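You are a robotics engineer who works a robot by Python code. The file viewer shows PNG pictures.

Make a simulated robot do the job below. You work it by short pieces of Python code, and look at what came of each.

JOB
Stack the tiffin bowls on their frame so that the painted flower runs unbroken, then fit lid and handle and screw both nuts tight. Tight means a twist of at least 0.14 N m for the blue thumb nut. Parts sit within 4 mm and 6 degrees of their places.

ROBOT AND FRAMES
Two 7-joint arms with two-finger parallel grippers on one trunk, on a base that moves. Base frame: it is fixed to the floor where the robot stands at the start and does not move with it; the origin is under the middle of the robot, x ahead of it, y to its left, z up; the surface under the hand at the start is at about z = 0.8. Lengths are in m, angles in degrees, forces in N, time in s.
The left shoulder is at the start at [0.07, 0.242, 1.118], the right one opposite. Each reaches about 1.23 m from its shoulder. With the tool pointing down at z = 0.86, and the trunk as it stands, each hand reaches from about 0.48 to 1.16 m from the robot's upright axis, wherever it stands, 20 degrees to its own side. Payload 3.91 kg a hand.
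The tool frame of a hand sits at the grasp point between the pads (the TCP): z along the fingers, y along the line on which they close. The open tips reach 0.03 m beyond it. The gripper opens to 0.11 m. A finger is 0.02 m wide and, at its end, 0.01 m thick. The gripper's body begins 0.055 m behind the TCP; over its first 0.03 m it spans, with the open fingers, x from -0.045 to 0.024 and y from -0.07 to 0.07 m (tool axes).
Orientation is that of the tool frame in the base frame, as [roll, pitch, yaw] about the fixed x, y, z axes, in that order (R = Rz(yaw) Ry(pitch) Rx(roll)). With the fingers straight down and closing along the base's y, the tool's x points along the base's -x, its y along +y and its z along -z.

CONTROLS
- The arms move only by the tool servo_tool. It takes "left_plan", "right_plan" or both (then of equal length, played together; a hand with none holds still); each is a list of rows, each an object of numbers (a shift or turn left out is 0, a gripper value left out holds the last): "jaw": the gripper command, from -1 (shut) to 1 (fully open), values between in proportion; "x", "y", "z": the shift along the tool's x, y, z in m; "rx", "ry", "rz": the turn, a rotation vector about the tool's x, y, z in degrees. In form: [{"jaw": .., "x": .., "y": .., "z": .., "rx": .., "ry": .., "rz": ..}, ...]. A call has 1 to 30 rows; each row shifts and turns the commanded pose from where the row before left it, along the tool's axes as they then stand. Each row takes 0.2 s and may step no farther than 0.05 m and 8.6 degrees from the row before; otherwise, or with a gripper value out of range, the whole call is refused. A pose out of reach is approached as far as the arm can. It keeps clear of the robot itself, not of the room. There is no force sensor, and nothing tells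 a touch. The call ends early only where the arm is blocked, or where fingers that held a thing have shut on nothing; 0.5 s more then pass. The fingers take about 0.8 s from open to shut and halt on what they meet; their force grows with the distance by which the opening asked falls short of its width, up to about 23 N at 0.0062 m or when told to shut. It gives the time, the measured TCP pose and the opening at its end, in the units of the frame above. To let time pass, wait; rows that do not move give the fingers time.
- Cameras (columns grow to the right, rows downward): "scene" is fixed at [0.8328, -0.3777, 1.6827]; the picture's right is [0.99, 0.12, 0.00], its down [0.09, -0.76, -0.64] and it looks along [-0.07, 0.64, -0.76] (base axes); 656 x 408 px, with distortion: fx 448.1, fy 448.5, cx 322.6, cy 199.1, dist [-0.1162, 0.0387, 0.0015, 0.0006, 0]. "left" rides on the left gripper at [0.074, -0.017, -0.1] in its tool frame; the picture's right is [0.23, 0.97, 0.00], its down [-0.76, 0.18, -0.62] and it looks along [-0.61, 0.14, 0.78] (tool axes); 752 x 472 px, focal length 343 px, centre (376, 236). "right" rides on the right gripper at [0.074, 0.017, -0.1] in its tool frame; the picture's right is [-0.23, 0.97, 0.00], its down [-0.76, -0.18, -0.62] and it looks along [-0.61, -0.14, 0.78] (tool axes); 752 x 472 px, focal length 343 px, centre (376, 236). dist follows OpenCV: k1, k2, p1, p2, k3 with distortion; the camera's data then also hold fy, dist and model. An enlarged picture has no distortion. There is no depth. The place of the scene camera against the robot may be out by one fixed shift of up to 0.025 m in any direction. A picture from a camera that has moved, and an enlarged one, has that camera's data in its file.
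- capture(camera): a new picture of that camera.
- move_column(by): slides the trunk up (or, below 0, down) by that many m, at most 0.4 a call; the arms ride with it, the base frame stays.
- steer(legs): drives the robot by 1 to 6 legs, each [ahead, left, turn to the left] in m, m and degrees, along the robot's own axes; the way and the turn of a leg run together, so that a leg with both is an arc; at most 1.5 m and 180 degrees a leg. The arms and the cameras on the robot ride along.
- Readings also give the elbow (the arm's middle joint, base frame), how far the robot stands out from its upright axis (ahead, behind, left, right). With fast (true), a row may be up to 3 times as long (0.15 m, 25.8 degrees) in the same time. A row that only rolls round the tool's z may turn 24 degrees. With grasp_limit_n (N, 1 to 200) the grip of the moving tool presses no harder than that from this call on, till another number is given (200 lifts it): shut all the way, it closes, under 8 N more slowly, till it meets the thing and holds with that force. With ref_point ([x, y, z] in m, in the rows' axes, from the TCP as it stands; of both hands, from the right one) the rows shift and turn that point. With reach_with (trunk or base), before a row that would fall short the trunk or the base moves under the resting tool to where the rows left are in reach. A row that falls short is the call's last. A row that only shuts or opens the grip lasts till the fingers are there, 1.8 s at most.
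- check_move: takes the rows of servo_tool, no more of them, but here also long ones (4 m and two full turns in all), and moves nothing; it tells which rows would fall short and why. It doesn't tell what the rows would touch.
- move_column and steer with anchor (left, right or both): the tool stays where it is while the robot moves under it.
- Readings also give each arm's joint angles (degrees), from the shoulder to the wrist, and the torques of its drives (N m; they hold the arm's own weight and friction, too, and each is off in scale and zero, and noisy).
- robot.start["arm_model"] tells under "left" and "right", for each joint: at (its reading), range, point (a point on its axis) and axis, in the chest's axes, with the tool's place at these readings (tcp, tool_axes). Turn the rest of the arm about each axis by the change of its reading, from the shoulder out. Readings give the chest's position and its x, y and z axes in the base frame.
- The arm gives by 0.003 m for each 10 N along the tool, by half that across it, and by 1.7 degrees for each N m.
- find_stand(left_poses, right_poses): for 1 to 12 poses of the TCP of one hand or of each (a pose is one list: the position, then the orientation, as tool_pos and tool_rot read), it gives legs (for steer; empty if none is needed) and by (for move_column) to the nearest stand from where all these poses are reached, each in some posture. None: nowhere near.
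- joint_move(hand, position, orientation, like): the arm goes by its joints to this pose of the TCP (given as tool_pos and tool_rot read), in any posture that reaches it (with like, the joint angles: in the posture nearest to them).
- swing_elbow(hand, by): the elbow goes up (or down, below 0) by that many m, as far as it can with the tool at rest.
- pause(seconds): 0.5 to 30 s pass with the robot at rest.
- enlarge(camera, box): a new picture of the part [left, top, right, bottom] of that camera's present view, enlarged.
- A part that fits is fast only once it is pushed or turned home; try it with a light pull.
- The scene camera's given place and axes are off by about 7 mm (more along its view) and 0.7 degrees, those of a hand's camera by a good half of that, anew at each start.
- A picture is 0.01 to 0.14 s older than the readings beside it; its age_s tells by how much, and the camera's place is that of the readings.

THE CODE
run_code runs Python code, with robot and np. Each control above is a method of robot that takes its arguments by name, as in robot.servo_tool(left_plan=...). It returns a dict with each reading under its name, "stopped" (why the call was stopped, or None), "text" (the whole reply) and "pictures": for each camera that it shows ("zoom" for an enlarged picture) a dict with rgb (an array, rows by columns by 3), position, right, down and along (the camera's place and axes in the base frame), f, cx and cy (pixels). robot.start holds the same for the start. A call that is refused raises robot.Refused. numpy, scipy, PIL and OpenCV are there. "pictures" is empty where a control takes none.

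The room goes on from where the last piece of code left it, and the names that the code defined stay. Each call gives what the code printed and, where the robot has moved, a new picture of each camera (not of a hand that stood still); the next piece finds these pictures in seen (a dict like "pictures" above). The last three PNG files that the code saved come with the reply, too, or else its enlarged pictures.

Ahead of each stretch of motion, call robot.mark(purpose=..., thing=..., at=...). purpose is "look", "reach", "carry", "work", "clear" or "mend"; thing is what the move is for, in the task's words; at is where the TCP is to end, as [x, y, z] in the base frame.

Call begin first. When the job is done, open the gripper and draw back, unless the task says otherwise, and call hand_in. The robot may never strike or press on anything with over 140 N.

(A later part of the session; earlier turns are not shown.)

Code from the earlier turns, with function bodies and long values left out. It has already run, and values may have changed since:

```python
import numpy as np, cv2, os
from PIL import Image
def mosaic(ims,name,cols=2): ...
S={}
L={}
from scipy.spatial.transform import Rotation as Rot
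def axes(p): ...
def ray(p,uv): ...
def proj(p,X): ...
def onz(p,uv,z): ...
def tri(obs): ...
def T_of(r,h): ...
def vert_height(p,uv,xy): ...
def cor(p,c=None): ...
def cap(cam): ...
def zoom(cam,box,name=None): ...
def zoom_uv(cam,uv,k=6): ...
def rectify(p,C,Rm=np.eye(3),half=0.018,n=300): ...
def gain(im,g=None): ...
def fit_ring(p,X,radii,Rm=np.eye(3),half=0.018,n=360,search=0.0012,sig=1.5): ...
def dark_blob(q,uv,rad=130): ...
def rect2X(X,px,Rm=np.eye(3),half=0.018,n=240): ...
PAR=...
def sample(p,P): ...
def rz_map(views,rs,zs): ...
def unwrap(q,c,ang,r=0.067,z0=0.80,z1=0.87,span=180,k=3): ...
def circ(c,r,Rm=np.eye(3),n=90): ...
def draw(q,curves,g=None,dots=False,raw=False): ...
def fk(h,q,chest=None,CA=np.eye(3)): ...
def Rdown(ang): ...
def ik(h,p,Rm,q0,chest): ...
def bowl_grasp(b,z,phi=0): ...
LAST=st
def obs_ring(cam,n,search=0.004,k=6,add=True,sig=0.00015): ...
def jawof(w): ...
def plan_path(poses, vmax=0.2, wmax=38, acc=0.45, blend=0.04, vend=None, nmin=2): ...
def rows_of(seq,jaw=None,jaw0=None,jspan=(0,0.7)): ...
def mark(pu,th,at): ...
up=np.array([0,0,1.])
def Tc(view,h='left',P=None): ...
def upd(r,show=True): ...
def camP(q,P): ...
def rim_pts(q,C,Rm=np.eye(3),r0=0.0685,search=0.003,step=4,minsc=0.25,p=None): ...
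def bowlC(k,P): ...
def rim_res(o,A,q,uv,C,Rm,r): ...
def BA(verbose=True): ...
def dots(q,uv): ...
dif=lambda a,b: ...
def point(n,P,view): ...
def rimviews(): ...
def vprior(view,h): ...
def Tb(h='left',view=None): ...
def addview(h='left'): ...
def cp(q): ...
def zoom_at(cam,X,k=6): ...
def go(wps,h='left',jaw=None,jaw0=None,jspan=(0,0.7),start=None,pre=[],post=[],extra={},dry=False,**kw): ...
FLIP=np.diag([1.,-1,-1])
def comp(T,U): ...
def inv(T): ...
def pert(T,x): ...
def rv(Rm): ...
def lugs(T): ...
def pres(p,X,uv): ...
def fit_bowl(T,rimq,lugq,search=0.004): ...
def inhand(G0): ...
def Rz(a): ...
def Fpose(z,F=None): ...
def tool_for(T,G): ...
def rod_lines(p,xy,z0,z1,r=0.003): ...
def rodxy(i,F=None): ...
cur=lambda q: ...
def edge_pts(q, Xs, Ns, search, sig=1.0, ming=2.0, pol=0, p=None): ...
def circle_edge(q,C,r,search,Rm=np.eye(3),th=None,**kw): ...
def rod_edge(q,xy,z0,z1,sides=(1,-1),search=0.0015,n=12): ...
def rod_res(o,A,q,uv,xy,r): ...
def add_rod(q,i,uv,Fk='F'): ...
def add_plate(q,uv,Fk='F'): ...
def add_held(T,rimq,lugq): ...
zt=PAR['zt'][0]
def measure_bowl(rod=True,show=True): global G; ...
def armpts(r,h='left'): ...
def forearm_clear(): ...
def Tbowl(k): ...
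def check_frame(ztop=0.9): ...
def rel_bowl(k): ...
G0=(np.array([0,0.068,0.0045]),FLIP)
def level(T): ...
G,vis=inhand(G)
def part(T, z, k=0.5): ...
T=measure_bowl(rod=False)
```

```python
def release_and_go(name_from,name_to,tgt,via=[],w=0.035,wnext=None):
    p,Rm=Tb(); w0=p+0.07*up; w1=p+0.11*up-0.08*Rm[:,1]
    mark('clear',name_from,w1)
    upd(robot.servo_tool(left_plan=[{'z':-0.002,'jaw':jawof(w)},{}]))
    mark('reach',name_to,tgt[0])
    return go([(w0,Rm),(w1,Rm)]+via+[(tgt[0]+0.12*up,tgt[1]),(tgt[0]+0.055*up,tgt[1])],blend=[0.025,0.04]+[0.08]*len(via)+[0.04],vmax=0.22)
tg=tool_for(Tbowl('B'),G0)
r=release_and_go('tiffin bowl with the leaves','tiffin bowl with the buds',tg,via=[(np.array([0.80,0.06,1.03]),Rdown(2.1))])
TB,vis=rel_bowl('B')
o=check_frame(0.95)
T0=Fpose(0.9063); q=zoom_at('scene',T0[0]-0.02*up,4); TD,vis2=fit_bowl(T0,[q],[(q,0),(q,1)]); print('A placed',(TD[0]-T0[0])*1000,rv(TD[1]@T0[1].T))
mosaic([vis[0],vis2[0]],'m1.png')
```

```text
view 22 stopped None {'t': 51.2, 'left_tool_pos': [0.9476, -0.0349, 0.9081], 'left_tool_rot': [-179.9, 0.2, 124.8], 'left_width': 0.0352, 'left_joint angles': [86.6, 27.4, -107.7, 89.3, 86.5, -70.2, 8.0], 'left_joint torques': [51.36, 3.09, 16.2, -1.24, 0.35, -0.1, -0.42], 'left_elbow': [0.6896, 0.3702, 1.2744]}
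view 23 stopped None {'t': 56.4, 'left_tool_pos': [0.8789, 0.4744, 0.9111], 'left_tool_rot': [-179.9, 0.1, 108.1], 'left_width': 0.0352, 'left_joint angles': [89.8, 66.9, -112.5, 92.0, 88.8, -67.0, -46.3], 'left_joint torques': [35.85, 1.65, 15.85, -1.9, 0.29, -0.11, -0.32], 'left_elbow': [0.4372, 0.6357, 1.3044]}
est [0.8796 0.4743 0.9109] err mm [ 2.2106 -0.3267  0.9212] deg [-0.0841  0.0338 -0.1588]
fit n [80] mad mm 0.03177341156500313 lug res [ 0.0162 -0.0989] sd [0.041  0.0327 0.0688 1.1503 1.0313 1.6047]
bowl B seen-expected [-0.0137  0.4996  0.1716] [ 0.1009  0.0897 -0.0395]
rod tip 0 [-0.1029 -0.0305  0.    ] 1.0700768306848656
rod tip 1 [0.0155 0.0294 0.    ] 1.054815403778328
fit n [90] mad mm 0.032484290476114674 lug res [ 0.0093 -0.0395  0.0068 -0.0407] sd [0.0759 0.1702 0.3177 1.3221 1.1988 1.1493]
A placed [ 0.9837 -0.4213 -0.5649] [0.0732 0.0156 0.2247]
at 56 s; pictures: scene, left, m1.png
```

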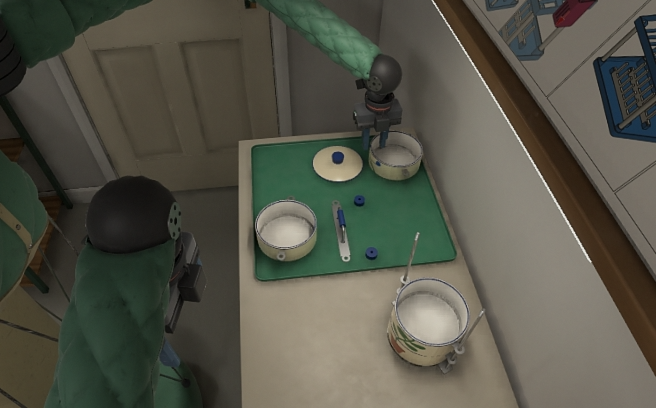

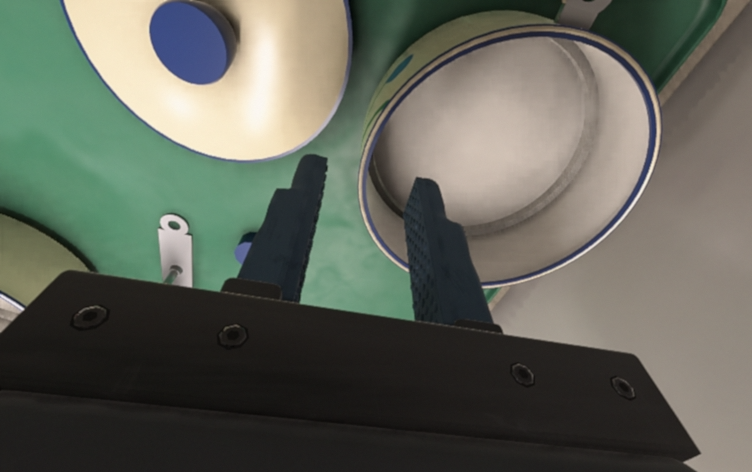

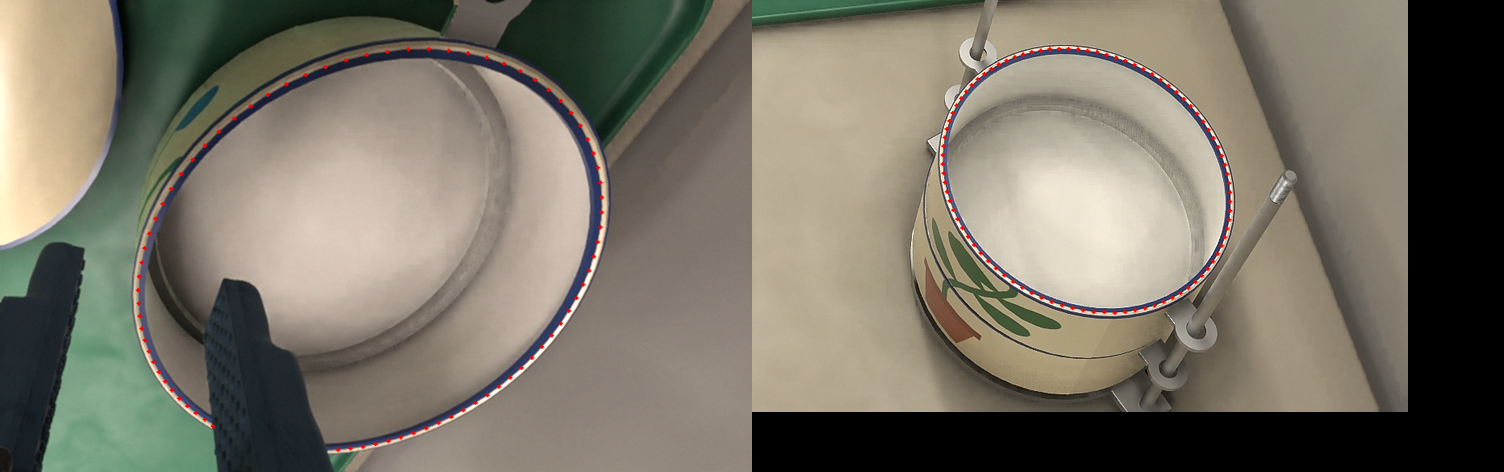

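```python
r=go([tool_for(level(TB),G0)],vmax=0.1,acc=0.3)
G,vis=inhand(G0); mosaic(vis,'m1.png',3)
```

```text
view 24 stopped None {'t': 57.8, 'left_tool_pos': [0.8774, 0.4741, 0.8556], 'left_tool_rot': [-179.9, 0.1, 108.1], 'left_width': 0.0352, 'left_joint angles': [86.2, 65.0, -113.9, 89.5, 88.3, -62.3, -46.5], 'left_joint torques': [36.91, 6.11, 15.76, -2.46, 0.36, 0.03, -0.21], 'left_elbow': [0.4517, 0.6284, 1.2868]}
est [0.8777 0.4744 0.8557] err mm [ 0.2651 -0.7141  0.5381] deg [-0.0967 -0.0014 -0.1505]
fit n [34, 15] mad mm 0.015444791793564616 lug res [ 0.0155 -0.0704] sd [0.0676 0.0489 0.1029 1.4034 1.1568 2.1012]
in hand [ 0.5075 67.6512  4.1799] [-0.0545  0.0926 -0.1768]
at 58 s; pictures: scene, left
```

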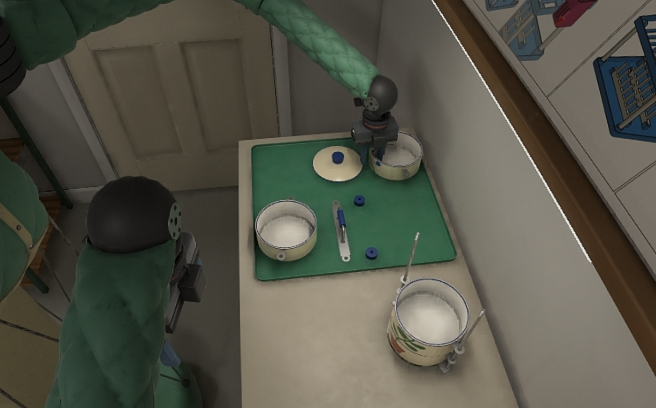

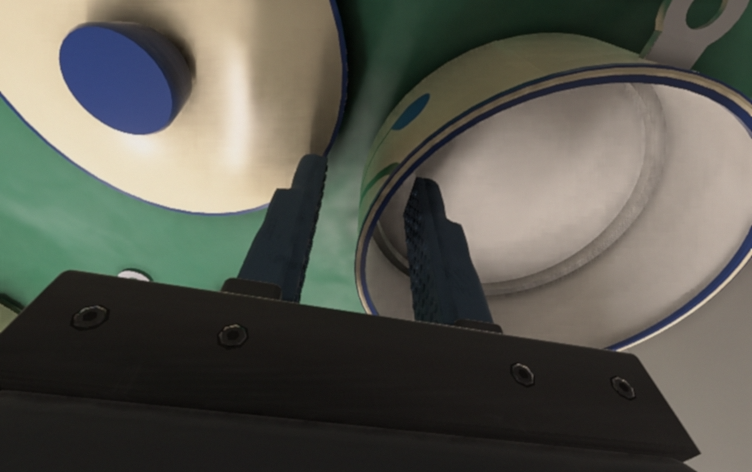

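```python
def close_bowl():
    global G
    upd(robot.servo_tool(left_plan=[{'jaw':-1}]))
    assert 0.002<LAST['left_width']<0.007
    G1,vis=inhand((np.array([0,0.0677,G[0][2]]),FLIP))
    if abs(G1[0][1]-0.0677)>0.0005 or np.abs(rv(G1[1]@FLIP)[:2]).max()>0.6: G1,vis=inhand(G1)
    if abs(G1[0][1]-0.0677)>0.0005 or np.abs(rv(G1[1]@FLIP)[:2]).max()>0.6: G1=(np.array([0,0.0677,G[0][2]]),FLIP); print('nominal G')
    G=G1
close_bowl()
mark('carry','tiffin bowl with the buds',tool_for(Fpose(0.957),G)[0])
T=comp(Tb(),G)
wps=[tool_for((T[0]+0.08*up,level(T)[1]),G),tool_for((np.array([0.93,0.24,1.14]),Rz(2.08)),G),tool_for(Fpose(1.14),G),tool_for(Fpose(zt+0.012),G)]
r=go(wps,blend=[0.04,0.06,0.028],vmax=0.21,acc=0.35,vend=0.2)
T=measure_bowl()
```

```text
view 25 stopped None {'t': 58.6, 'left_tool_pos': [0.8775, 0.4745, 0.8555], 'left_tool_rot': [-179.9, -0.4, 108.2], 'left_width': 0.0042, 'left_joint angles': [86.3, 64.9, -114.0, 89.5, 87.9, -62.5, -46.2], 'left_joint torques': [36.21, 4.88, 14.91, -2.2, 0.26, -0.14, -0.3], 'left_elbow': [0.4495, 0.6261, 1.2818]}
fit n [28, 15] mad mm 0.017133365027149905 lug res [ 0.0153 -0.0685] sd [0.1157 0.0502 0.1492 1.496  1.4651 2.1141]
in hand [ 0.0699 67.6925  4.3074] [ 0.0169 -0.3405 -0.1806]
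view 26 stopped None {'t': 64.0, 'left_tool_pos': [0.9455, -0.0372, 1.0773], 'left_tool_rot': [-179.8, -0.1, 125.9], 'left_width': 0.0042, 'left_joint angles': [97.8, 29.3, -105.1, 93.9, 95.8, -78.2, 9.1], 'left_joint torques': [52.02, 1.23, 18.29, -3.29, 0.2, -0.09, -0.37], 'left_elbow': [0.6786, 0.3843, 1.3736]}
est [ 0.9461 -0.0371  1.0776] err mm [-1.0083 -0.8205 -0.0819] deg [-0.3124 -0.0272  0.043 ]
fit n [31, 15] mad mm 0.02168777196608074 lug res [ 0.0158 -0.1305] sd [0.0986 0.056  0.142  1.6    1.3753 2.2955]
in hand [ 0.0646 67.6686  4.4511] [ 0.1626 -0.3203 -0.2374]
fit n [49] mad mm 0.026570784140728113 lug res [-0.0148 -0.0253] sd [0.6126 0.9783 1.6229 2.6796 3.0223 1.879 ]
view corr [ 0.9339  0.4157  0.0457  3.0864 -0.2581 -0.2335] rod res [ 0.2138  0.2197  0.2255  0.2314  0.2372  0.2431  0.2489 -0.1722  0.2606  0.2337]
lug-rod mm [array([-0.2096, -0.4787, 11.6014]), array([-0.0068, -0.3308, 11.9311])] tilt [0.0015 0.0036 1.    ] z 1.0731699351314317 tcp [ 0.947  -0.0366  1.0777]
at 64 s; pictures: scene, left, m1.png
```

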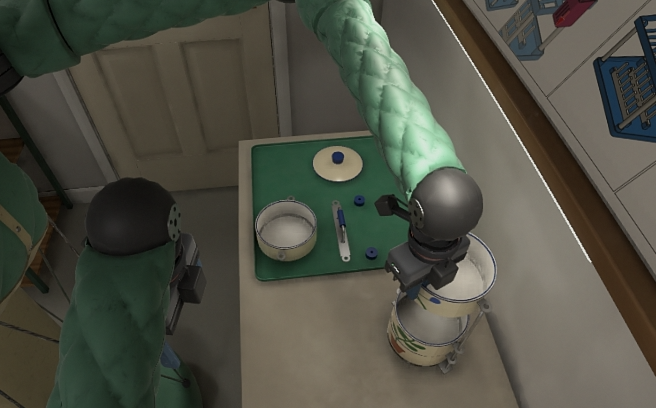

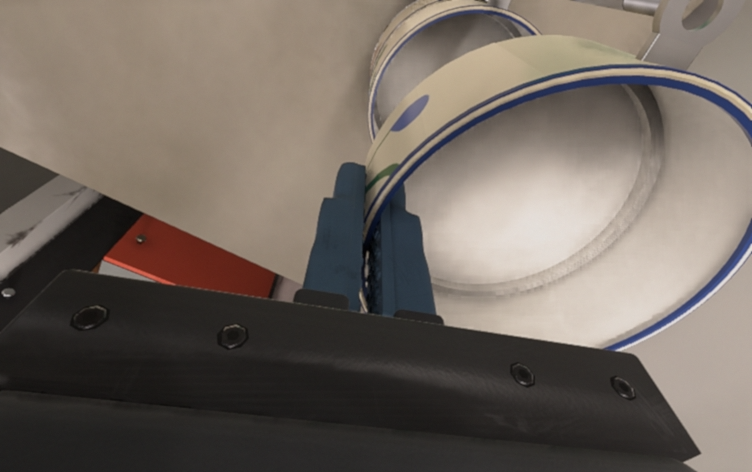

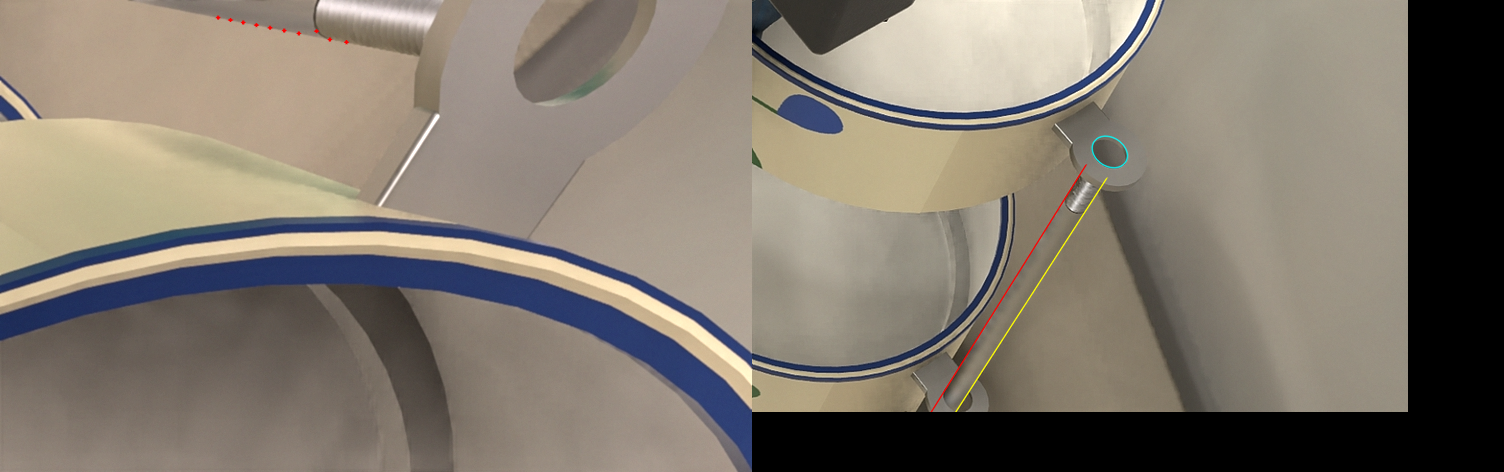

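```python
r=go([tool_for(part(T,zt-0.004),G),tool_for(part(T,0.970),G)],vmax=0.08,acc=0.04,vend=0.15,blend=0.003)
T=measure_bowl()
```

```text
view 27 stopped None {'t': 67.0, 'left_tool_pos': [0.945, -0.0368, 0.9763], 'left_tool_rot': [-179.8, -0.1, 125.9], 'left_width': 0.0042, 'left_joint angles': [92.1, 28.1, -108.2, 92.0, 91.0, -72.5, 9.4], 'left_joint torques': [51.43, 1.58, 16.79, -2.42, 0.47, -0.34, -0.16], 'left_elbow': [0.6871, 0.3772, 1.3221]}
est [ 0.945  -0.0365  0.9765] err mm [-2.0108 -0.1226  2.1409] deg [-0.2091  0.0941  0.0634]
fit n [30, 15] mad mm 0.01753567066468953 lug res [ 0.0158 -0.1022] sd [0.1046 0.0583 0.148  1.5518 1.4122 2.2714]
in hand [ 0.0791 67.6844  4.4607] [ 0.1553 -0.3259 -0.2556]
fit n [48] mad mm 0.017658927654935767 lug res [0.0165 0.0278] sd [0.609  0.9643 1.8902 2.9279 3.8425 1.9762]
view corr [ 0.1755  0.0301  0.0078  0.2378 -0.257  -0.3008] rod res [-0.0242 -0.0242  0.009   0.0091  0.0091  0.0092  0.0092  0.0093  0.0093  0.0094  0.0094  0.839 ]
lug-rod mm [array([ -2.0496,  -0.3374, -89.7277]), array([ -1.797 ,  -0.1526, -89.224 ])] tilt [0.002  0.0052 1.    ] z 0.9719278560238689 tcp [ 0.9452 -0.0365  0.9765]
at 67 s; pictures: scene, left, m1.png
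```

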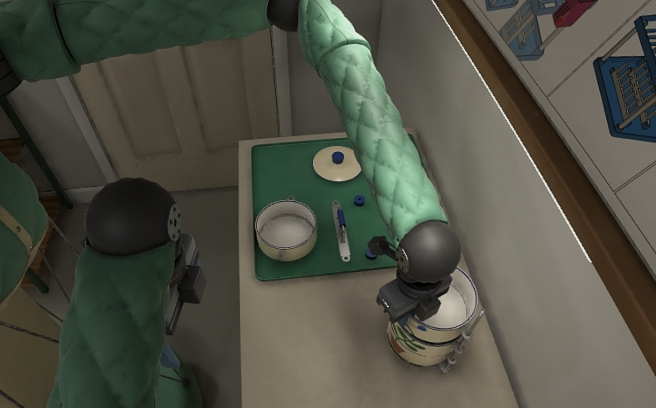

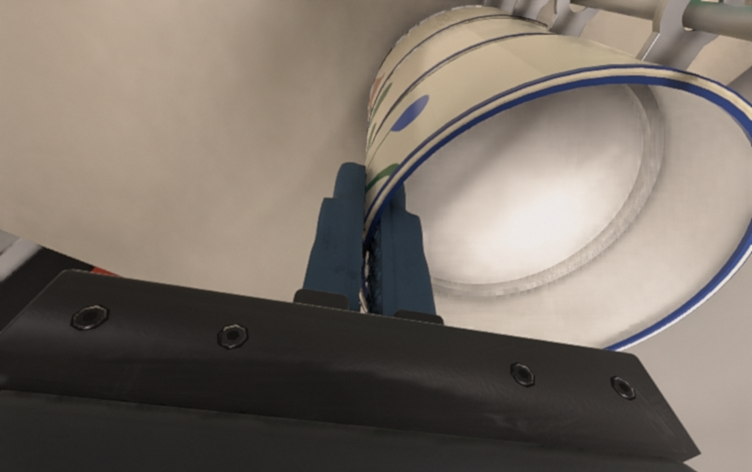

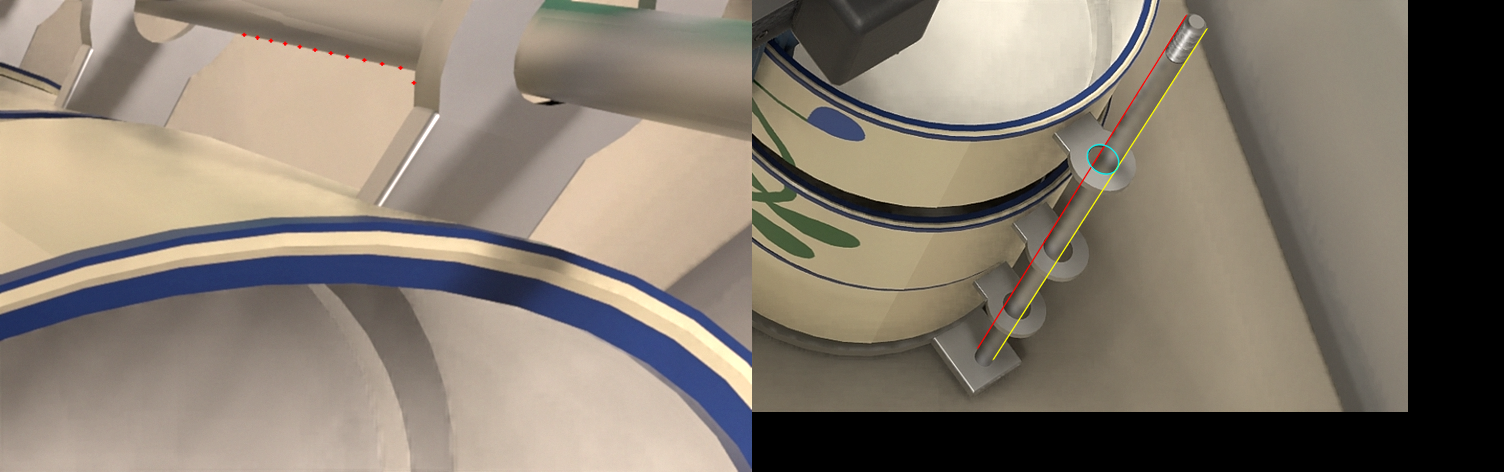

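```python
r=go([tool_for(part(T,0.966,1.1),G),tool_for(part(T,0.9545,1.1),G)],vmax=0.02,acc=0.05,blend=0.002,post=[{}])
T=measure_bowl(rod=False)
```

```text
view 28 stopped None {'t': 68.7, 'left_tool_pos': [0.9467, -0.0353, 0.9603], 'left_tool_rot': [179.7, -0.4, 125.7], 'left_width': 0.0042, 'left_joint angles': [91.0, 27.6, -108.5, 91.0, 89.9, -72.1, 9.3], 'left_joint torques': [48.54, 1.96, 14.57, -2.81, 0.31, -0.09, -0.33], 'left_elbow': [0.6891, 0.3705, 1.3154]}
est [ 0.9477 -0.0351  0.9604] err mm [0.4777 1.0694 1.6742] deg [ 0.162  -0.1362  0.0286]
fit n [30, 15] mad mm 0.015931865241985976 lug res [ 0.0162 -0.1081] sd [0.1067 0.0593 0.149  1.5443 1.416  2.2835]
in hand [ 0.0614 67.6992  4.4846] [ 0.1453 -0.3227 -0.2702]
fit n [48] mad mm 0.021521376372110605 lug res [-0.0174 -0.0292] sd [0.6486 1.0199 2.0279 3.2549 4.0318 2.0092]
view corr [ 0.1937 -0.4955  0.3232  0.1924 -0.3593 -0.3552] rod res []
lug-rod mm [array([   0.8773,    0.6027, -104.5611]), array([   0.906 ,    0.6237, -104.7593])] tilt [-0.003  -0.0037  1.    ] z 0.9567434603349368 tcp [ 0.9479 -0.0356  0.9607]
at 69 s; pictures: scene, left, m1.png
```

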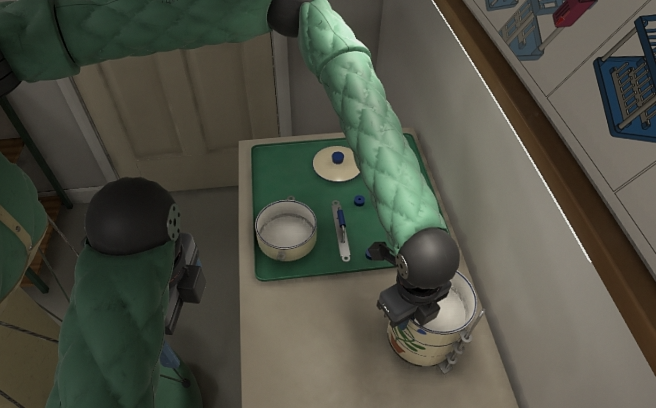

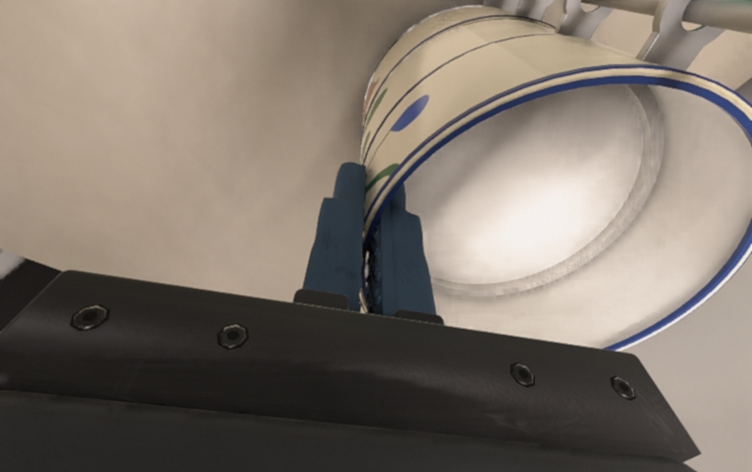

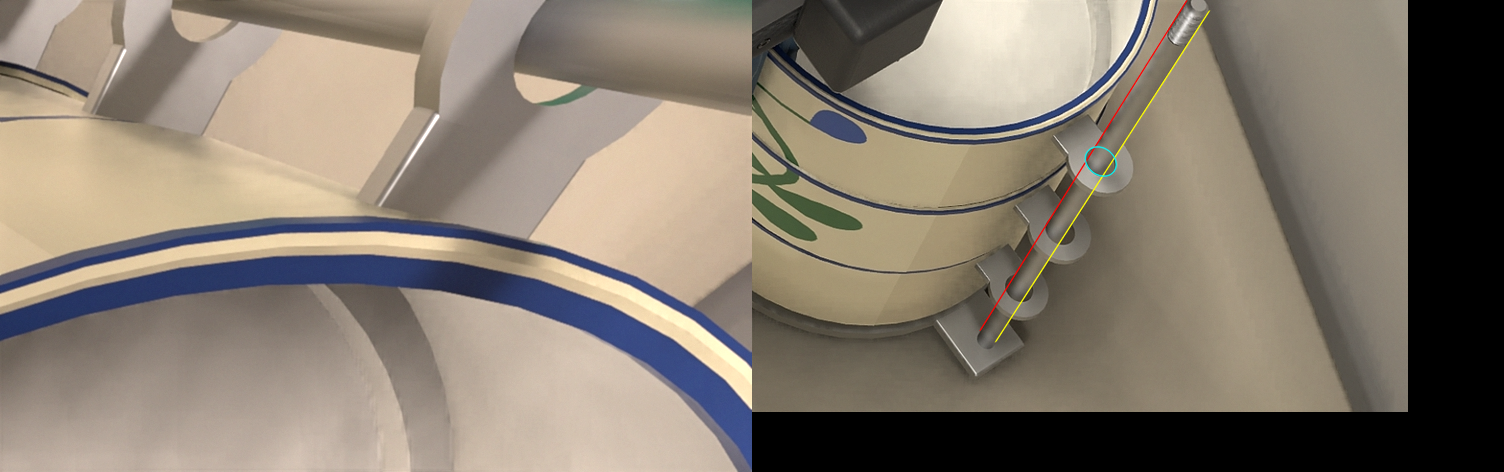

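```python
tg=tool_for(Tbowl('C'),G0)
r=release_and_go('tiffin bowl with the buds','tiffin bowl with the blossom',tg)
TC,vis=rel_bowl('C')
o=check_frame(0.98)
T0=Fpose(0.9565); q=zoom_at('scene',T0[0]-0.04*up,3.6); TD,vis2=fit_bowl(T0,[q],[(q,0),(q,1)]); print('B placed',(TD[0]-T0[0])*1000,rv(TD[1]@T0[1].T))
mosaic([vis[0],vis2[0]],'m1.png')
```

```text
view 29 stopped None {'t': 69.5, 'left_tool_pos': [0.9472, -0.0366, 0.9604], 'left_tool_rot': [179.8, -0.4, 125.7], 'left_width': 0.0354, 'left_joint angles': [91.0, 27.6, -108.5, 91.0, 89.9, -72.1, 9.2], 'left_joint torques': [51.86, 2.51, 16.57, -2.47, 0.23, -0.04, -0.29], 'left_elbow': [0.6891, 0.3705, 1.3154]}
view 30 stopped None {'t': 73.9, 'left_tool_pos': [0.6229, 0.2131, 0.9084], 'left_tool_rot': [-179.9, -0.1, 91.3], 'left_width': 0.0354, 'left_joint angles': [91.8, 66.5, -122.4, 134.0, 67.7, -67.9, -16.8], 'left_joint torques': [27.64, 2.28, 11.59, 3.83, 0.3, -0.05, -0.31], 'left_elbow': [0.4411, 0.634, 1.3019]}
est [0.6235 0.2129 0.908 ] err mm [ 1.6767 -0.1481 -1.9235] deg [0.0329 0.0292 0.0282]
fit n [76] mad mm 0.015182099691181394 lug res [ 0.0127 -0.0494] sd [0.0362 0.035  0.0626 1.1242 1.0068 1.5317]
bowl C seen-expected [-0.461  -1.1397 -0.0295] [ 0.0452  0.0003 -0.0071]
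rod tip 0 [-0.1059 -0.0373  0.    ] 1.0683123502389131
rod tip 1 [0.0149 0.0269 0.    ] 1.054556732833837
fit n [90] mad mm 0.03025664496043856 lug res [ 0.0132  0.0197 -0.0277 -0.0667] sd [0.0822 0.1854 0.3222 1.29   1.1125 1.2363]
B placed [0.8796 0.5785 0.4917] [ 0.0161 -0.0008 -0.0364]
at 74 s; pictures: scene, left, m1.png
```

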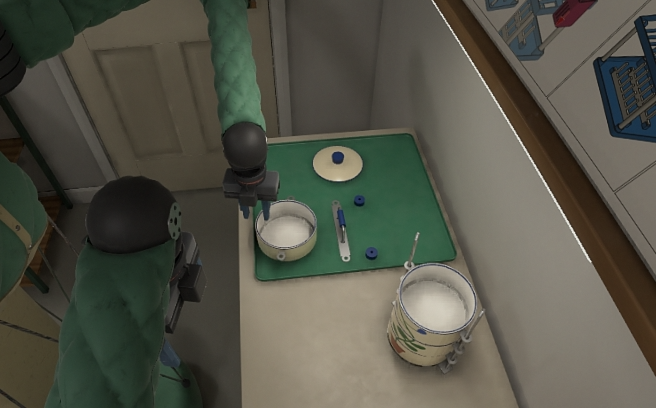

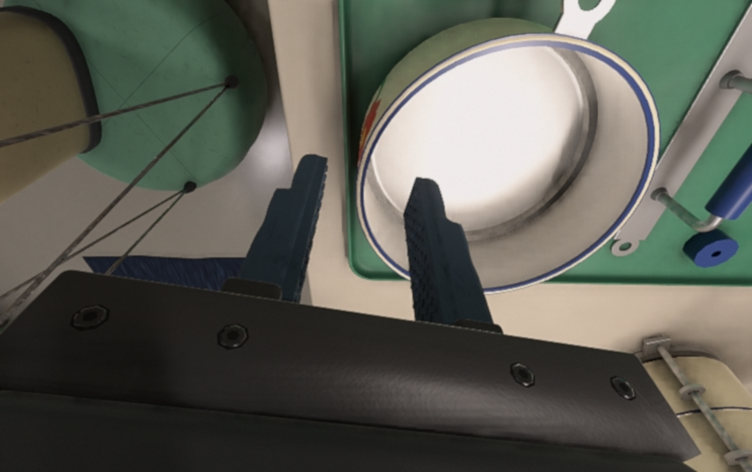

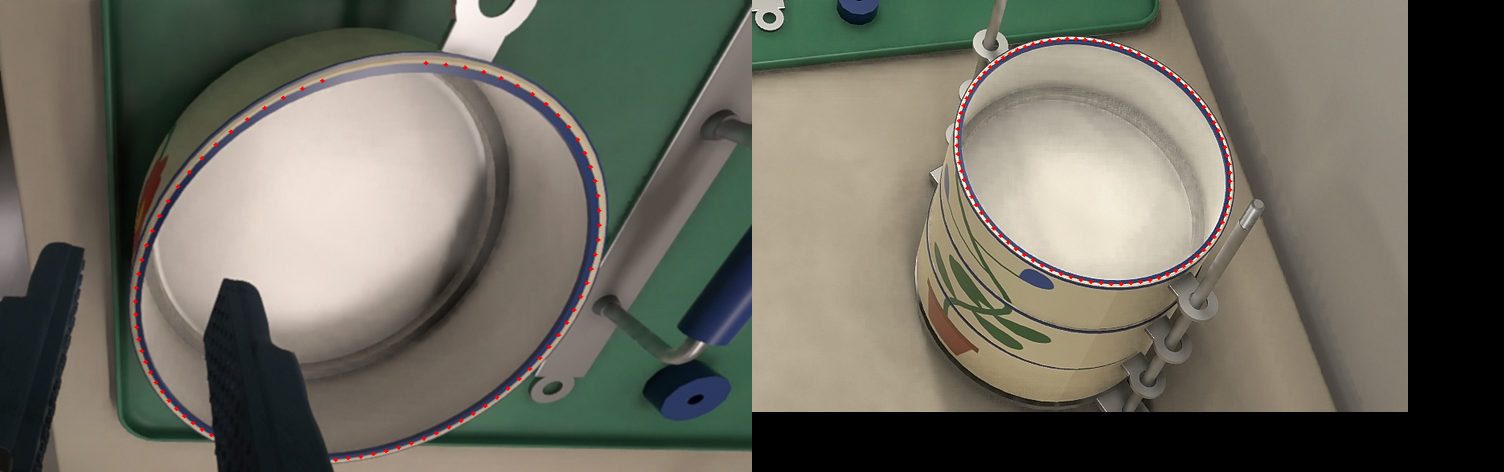

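```python
r=go([tool_for(level(TC),G0)],vmax=0.1,acc=0.3)
G,vis=inhand(G0); mosaic(vis[:1],'m1.png',1)
```

```text
view 31 stopped None {'t': 75.2, 'left_tool_pos': [0.6205, 0.2131, 0.8549], 'left_tool_rot': [-179.8, -0.1, 91.3], 'left_width': 0.0354, 'left_joint angles': [86.6, 64.4, -123.2, 131.1, 62.8, -64.7, -15.1], 'left_joint torques': [28.41, 5.33, 11.25, 4.08, 0.4, -0.1, -0.31], 'left_elbow': [0.4539, 0.6254, 1.2781]}
est [0.6209 0.2127 0.8553] err mm [-0.4746  0.7724  0.4014] deg [0.1084 0.0984 0.0519]
fit n [30, 16] mad mm 0.012837559584789883 lug res [ 0.0142 -0.0564] sd [0.068  0.0517 0.1076 1.3335 1.2928 2.0355]
in hand [ 0.4007 69.0559  5.0376] [-0.124  -0.0539 -0.0378]
at 75 s; pictures: scene, left, m1.png
```

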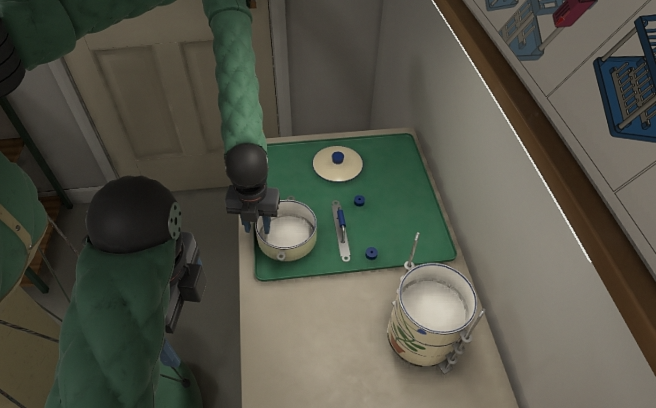

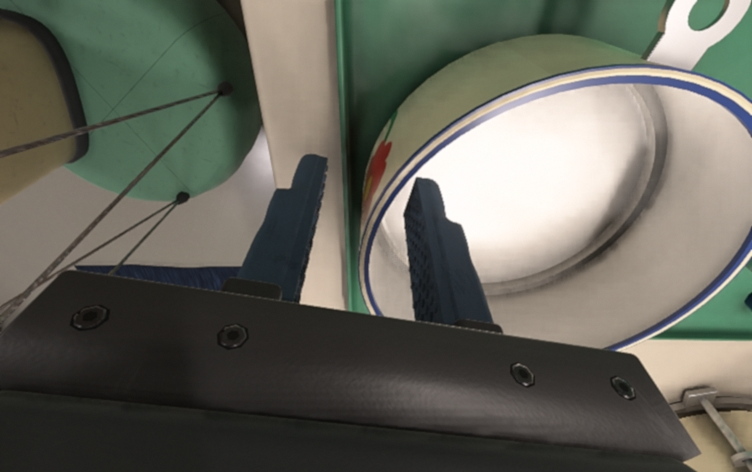

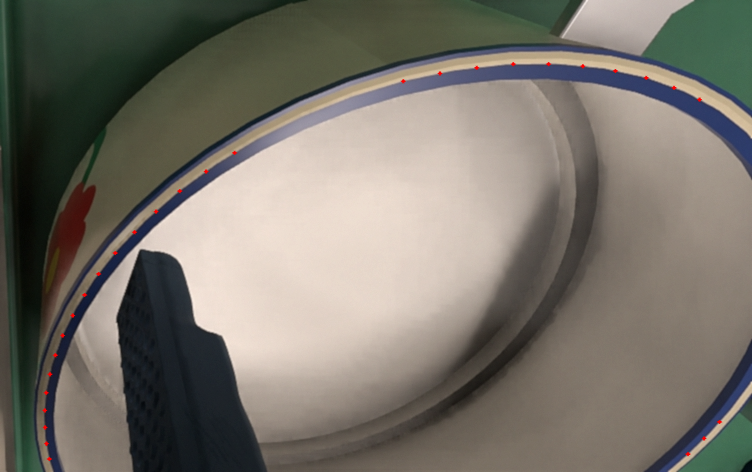

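```python
close_bowl()
mark('carry','tiffin bowl with the blossom',tool_for(Fpose(1.008),G)[0])
T=comp(Tb(),G)
wps=[tool_for((T[0]+0.11*up,level(T)[1]),G),tool_for((np.array([0.82,0.125,1.14]),Rz(2.0)),G),tool_for(Fpose(1.14),G),tool_for(Fpose(zt+0.013),G)]
r=go(wps,blend=[0.04,0.06,0.028],vmax=0.21,acc=0.35,vend=0.2)
T=measure_bowl()
```

```text
view 32 stopped None {'t': 76.0, 'left_tool_pos': [0.6209, 0.2126, 0.8569], 'left_tool_rot': [-179.9, 0.0, 91.4], 'left_width': 0.0039, 'left_joint angles': [86.6, 64.5, -123.2, 131.1, 62.8, -64.7, -15.1], 'left_joint torques': [27.98, 5.09, 9.87, 4.14, 0.48, -0.19, -0.23], 'left_elbow': [0.4513, 0.627, 1.2819]}
fit n [28, 16] mad mm 0.02058922550231962 lug res [ 0.0112 -0.0373] sd [0.1147 0.0453 0.1509 1.2219 1.5652 1.8619]
in hand [ 0.1841 67.7034  5.8195] [-0.0296 -0.007   0.3941]
view 33 stopped None {'t': 81.0, 'left_tool_pos': [0.9461, -0.0367, 1.0805], 'left_tool_rot': [-180.0, 0.1, 126.1], 'left_width': 0.0039, 'left_joint angles': [99.4, 28.9, -107.1, 94.1, 97.0, -76.7, 9.5], 'left_joint torques': [51.31, 1.59, 18.34, -3.35, 0.33, -0.06, -0.45], 'left_elbow': [0.6801, 0.3833, 1.3845]}
est [ 0.9461 -0.0365  1.0801] err mm [-1.4147  0.3743 -0.1554] deg [-0.0149 -0.1714 -0.2497]
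fit n [33, 16] mad mm 0.021458384522207722 lug res [ 0.0146 -0.0536] sd [0.1209 0.069  0.1718 1.4273 1.5487 1.9636]
in hand [-0.0841 67.741   6.121 ] [0.1318 0.0248 0.6105]
fit n [50] mad mm 0.019401876717860256 lug res [-0.0144 -0.0252] sd [0.5714 0.9161 1.5206 2.6368 2.8943 1.8417]
view corr [ 0.2984 -1.0484 -0.3772  1.1349 -0.2971  0.0013] rod res [0.0785 0.0469 0.0487 0.084  0.0858 0.0877 0.0895 0.0913 0.0932 0.095  0.0968 0.0652]
lug-rod mm [array([-0.1844, -0.7061, 12.3254]), array([-1.2812, -1.4957, 12.4356])] tilt [-0.0007  0.0003  1.    ] z 1.0737841304997682 tcp [ 0.9464 -0.0375  1.0797]
at 81 s; pictures: scene, left, m1.png
```

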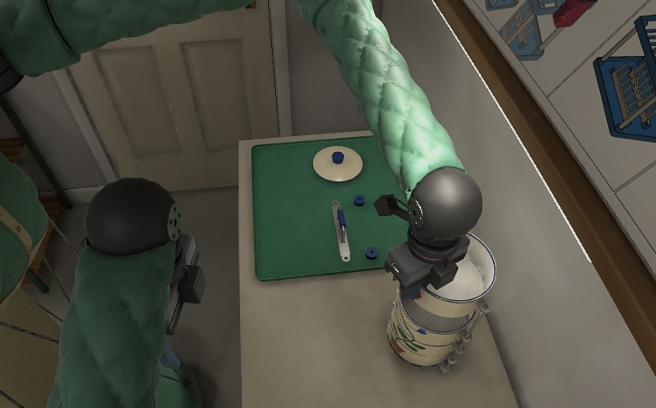

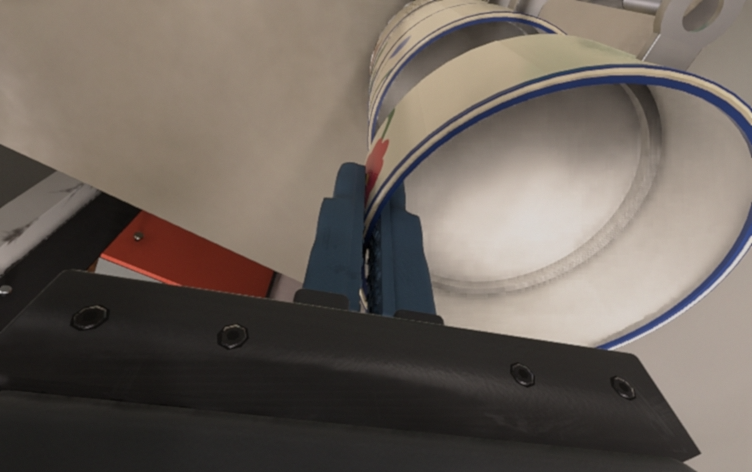

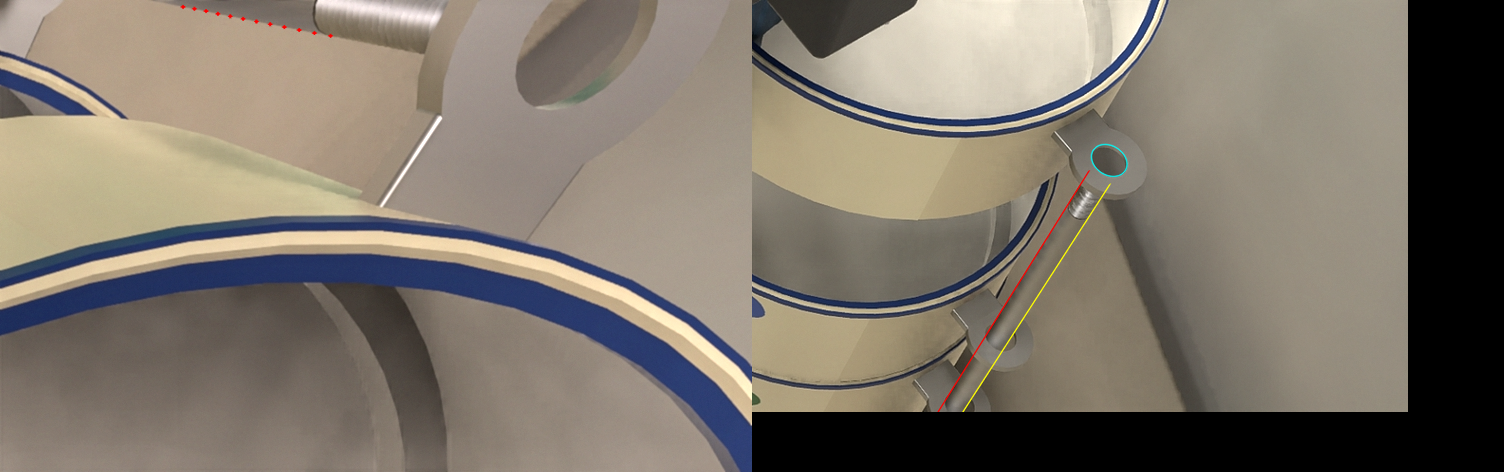

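```python
r=go([tool_for(part(T,zt+0.007,1),G),tool_for(part(T,1.021,1),G)],vmax=0.05,acc=0.025,vend=0.15,blend=0.002)
T=measure_bowl()
```

```text
view 34 stopped None {'t': 83.5, 'left_tool_pos': [0.9467, -0.0367, 1.0271], 'left_tool_rot': [-179.7, 0.1, 126.7], 'left_width': 0.0039, 'left_joint angles': [96.3, 28.3, -108.6, 93.1, 94.5, -73.9, 10.1], 'left_joint torques': [52.98, 2.62, 18.01, -3.11, 0.22, -0.2, -0.25], 'left_elbow': [0.6846, 0.3792, 1.3571]}
est [ 0.9475 -0.0373  1.0277] err mm [ 0.0019 -0.4375  0.6906] deg [-0.2365  0.1975  0.1089]
fit n [32, 16] mad mm 0.02345374399419925 lug res [ 0.0168 -0.1365] sd [0.1173 0.0621 0.1656 1.3866 1.5424 2.2127]
in hand [-0.0723 67.7174  6.0825] [0.1534 0.0275 0.5395]
fit n [48] mad mm 0.02068163808238016 lug res [-0.0112 -0.0185] sd [0.6181 0.9789 1.785  2.7795 3.4995 1.9135]
view corr [-0.9028 -0.3078 -0.557   1.116  -0.0266 -0.3584] rod res [0.0892 0.0915 0.0937 0.096  0.0983 0.1006 0.0692 0.0715 0.0738 0.0761 0.0783 0.0806]
lug-rod mm [array([ -1.1968,  -0.8204, -40.5702]), array([ -0.8232,  -0.5483, -40.5079])] tilt [0.0037 0.0032 1.    ] z 1.020864585471274 tcp [ 0.9466 -0.0376  1.0271]
at 84 s; pictures: scene, left, m1.png
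```

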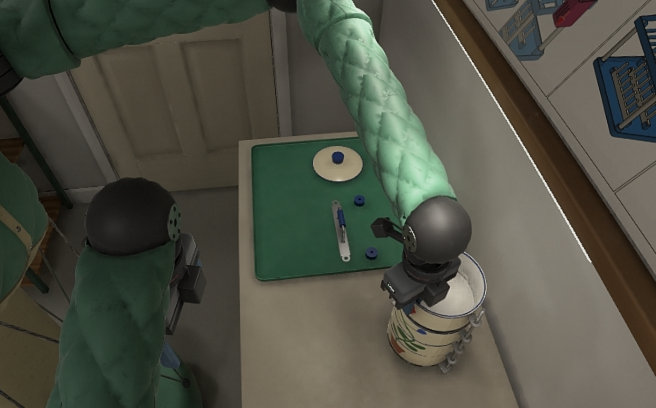

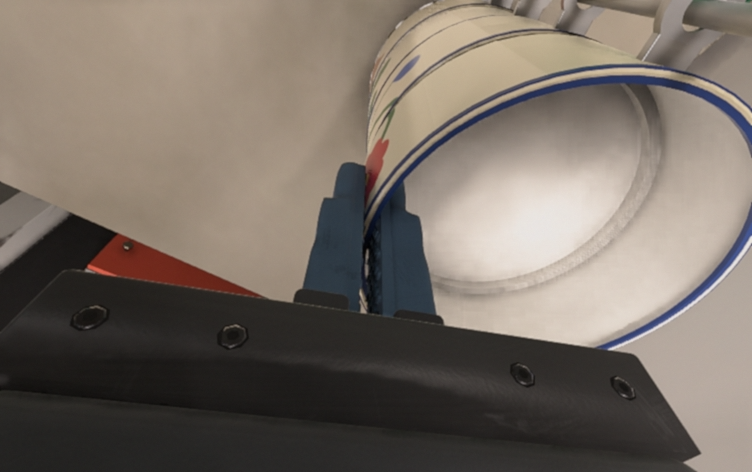

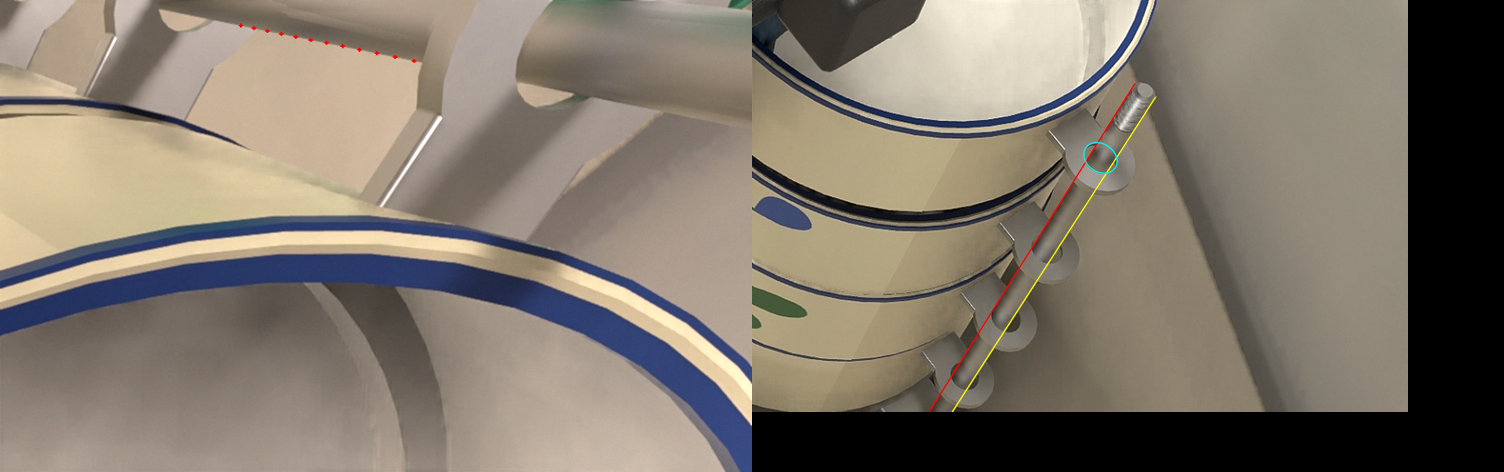

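```python
def part2(T,z,k,kr):
    return part(T,z,k)[0],part(T,z,kr)[1]
r=go([tool_for(part2(T,1.016,1.0,0.6),G),tool_for(part2(T,1.0052,1.0,0.6),G)],vmax=0.02,acc=0.05,blend=0.002,post=[{}])
T=measure_bowl(rod=False)
# lid geometry from the scene camera
qL=zoom('scene',[285,130,395,198])
knob=tri([(cp(S['Lid']),(971-656,571-412)),(cp(L['Lid']),(1098-752,300))]);print('knob top',knob)
k=knob[0]
Image.fromarray(draw(qL,[circ(k,0.016),circ([k[0],k[1],0.812],0.069)])).save('m2.png')
```

```text
view 35 stopped None {'t': 85.1, 'left_tool_pos': [0.9458, -0.0369, 1.0135], 'left_tool_rot': [-180.0, 0.1, 126.7], 'left_width': 0.0039, 'left_joint angles': [95.3, 28.2, -108.8, 92.7, 93.5, -73.3, 10.1], 'left_joint torques': [48.25, 3.44, 15.05, -3.61, 0.23, -0.05, -0.35], 'left_elbow': [0.6873, 0.3753, 1.3515]}
est [ 0.9471 -0.0366  1.0134] err mm [-0.4108  0.2203  2.1774] deg [ 0.0503 -0.0603  0.1074]
fit n [32, 16] mad mm 0.016625189698568632 lug res [ 0.0176 -0.1045] sd [0.1138 0.0614 0.16   1.4618 1.4955 2.2485]
in hand [-0.0811 67.7084  5.9724] [0.0798 0.0097 0.5727]
fit n [48] mad mm 0.020131035357466576 lug res [0.0102 0.0167] sd [0.6349 1.0037 1.8579 2.898  3.6822 1.9541]
view corr [-0.1558 -0.2512  0.3531  0.1489 -0.3238 -0.3551] rod res []
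lug-rod mm [array([ -0.7598,  -0.0549, -53.4831]), array([ -0.4841,   0.1458, -53.4104])] tilt [-0.0011 -0.0003  1.    ] z 1.0079569229196739 tcp [ 0.947  -0.0369  1.0138]
knob top (array([0.7885, 0.4721, 0.8367]), [0.0001, 0.0001])
at 85 s; pictures: scene, left, m1.png, m2.png
```

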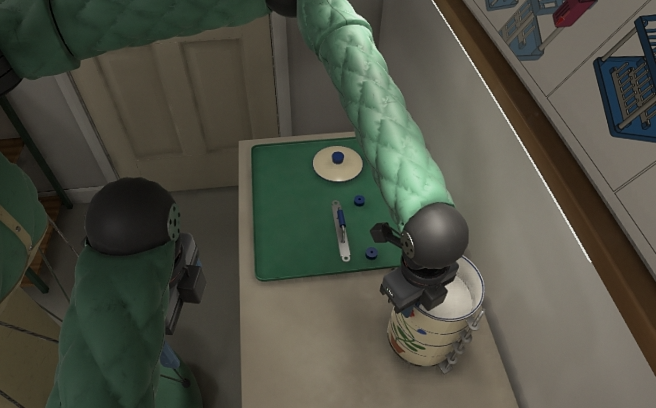

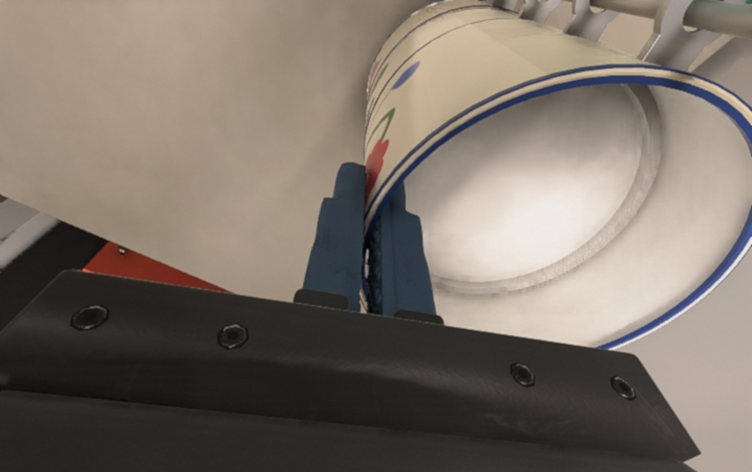

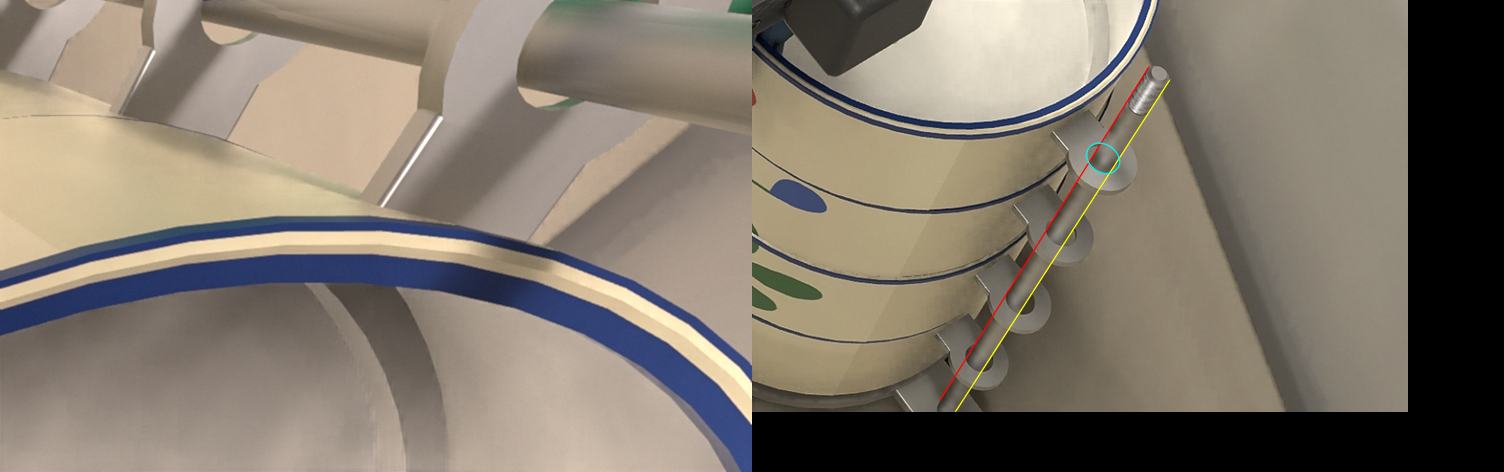

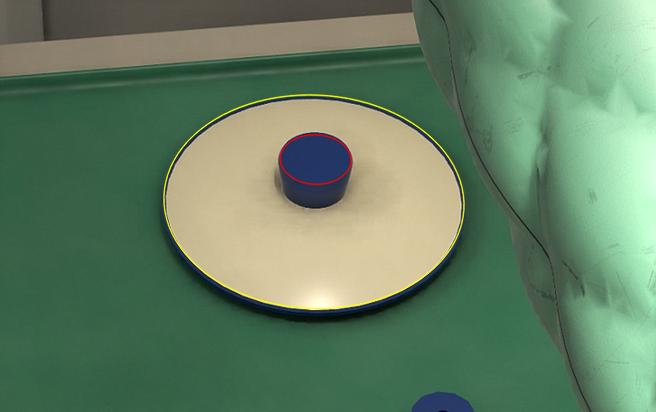

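```python
p,Rm=Tb()
mark('clear','tiffin bowl with the blossom',p+0.1*up)
upd(robot.servo_tool(left_plan=[{'z':-0.002,'jaw':jawof(0.035)},{}]))
RL=Rdown(PAR['F'][2]); pL=np.r_[k[:2],0.8525]
mark('reach','lid',pL)
r=go([(p+0.06*up,Rm),(p+np.array([-0.05,0.04,0.11]),RL),(pL+0.11*up,RL),(pL+0.045*up,RL)],blend=[0.02,0.04,0.04],vmax=0.22,jaw=0.056,jaw0=0.035,jspan=(0.4,0.8))
T0=Fpose(1.008); q=zoom_at('scene',T0[0]-0.07*up,3.2); TD,vis2=fit_bowl(T0,[q],[(q,0),(q,1)]); print('C placed',(TD[0]-T0[0])*1000,rv(TD[1]@T0[1].T))
Ttop=TD
o=check_frame(1.02)
mosaic([vis2[0],unwrap(q,PAR['F'],PAR['F'][2]+np.pi/2,r=0.0712,z0=0.81,z1=1.02,span=70)],'m1.png')
```

```text
view 36 stopped None {'t': 85.9, 'left_tool_pos': [0.9459, -0.0364, 1.014], 'left_tool_rot': [-180.0, 0.1, 126.7], 'left_width': 0.0351, 'left_joint angles': [95.4, 28.2, -108.8, 92.8, 93.6, -73.4, 10.1], 'left_joint torques': [51.44, 1.93, 16.3, -3.1, 0.28, -0.02, -0.28], 'left_elbow': [0.6848, 0.3759, 1.3524]}
view 37 stopped None {'t': 90.8, 'left_tool_pos': [0.7888, 0.4733, 0.8957], 'left_tool_rot': [-180.0, -0.2, 125.7], 'left_width': 0.0553, 'left_joint angles': [93.8, 74.1, -119.5, 103.3, 84.3, -64.5, -23.9], 'left_joint torques': [29.02, 0.31, 15.17, -1.11, 0.28, -0.02, -0.37], 'left_elbow': [0.3725, 0.6633, 1.3083]}
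est [0.79   0.4721 0.8957] err mm [ 1.4482  0.0243 -1.7874] deg [ 0.2226  0.0229 -0.2914]
fit n [90] mad mm 0.038974240648234626 lug res [-0.0349 -0.0396 -0.0326 -0.0261] sd [0.0799 0.1825 0.2968 1.221  1.0661 1.2843]
C placed [-0.6067  0.2155 -0.0611] [-0.0208  0.0174  0.0105]
rod tip 0 [-0.1068 -0.0377  0.    ] 1.068026774744087
rod tip 1 [0.0143 0.0281 0.    ] 1.0543314549256109
at 91 s; pictures: scene, left, m1.png
```

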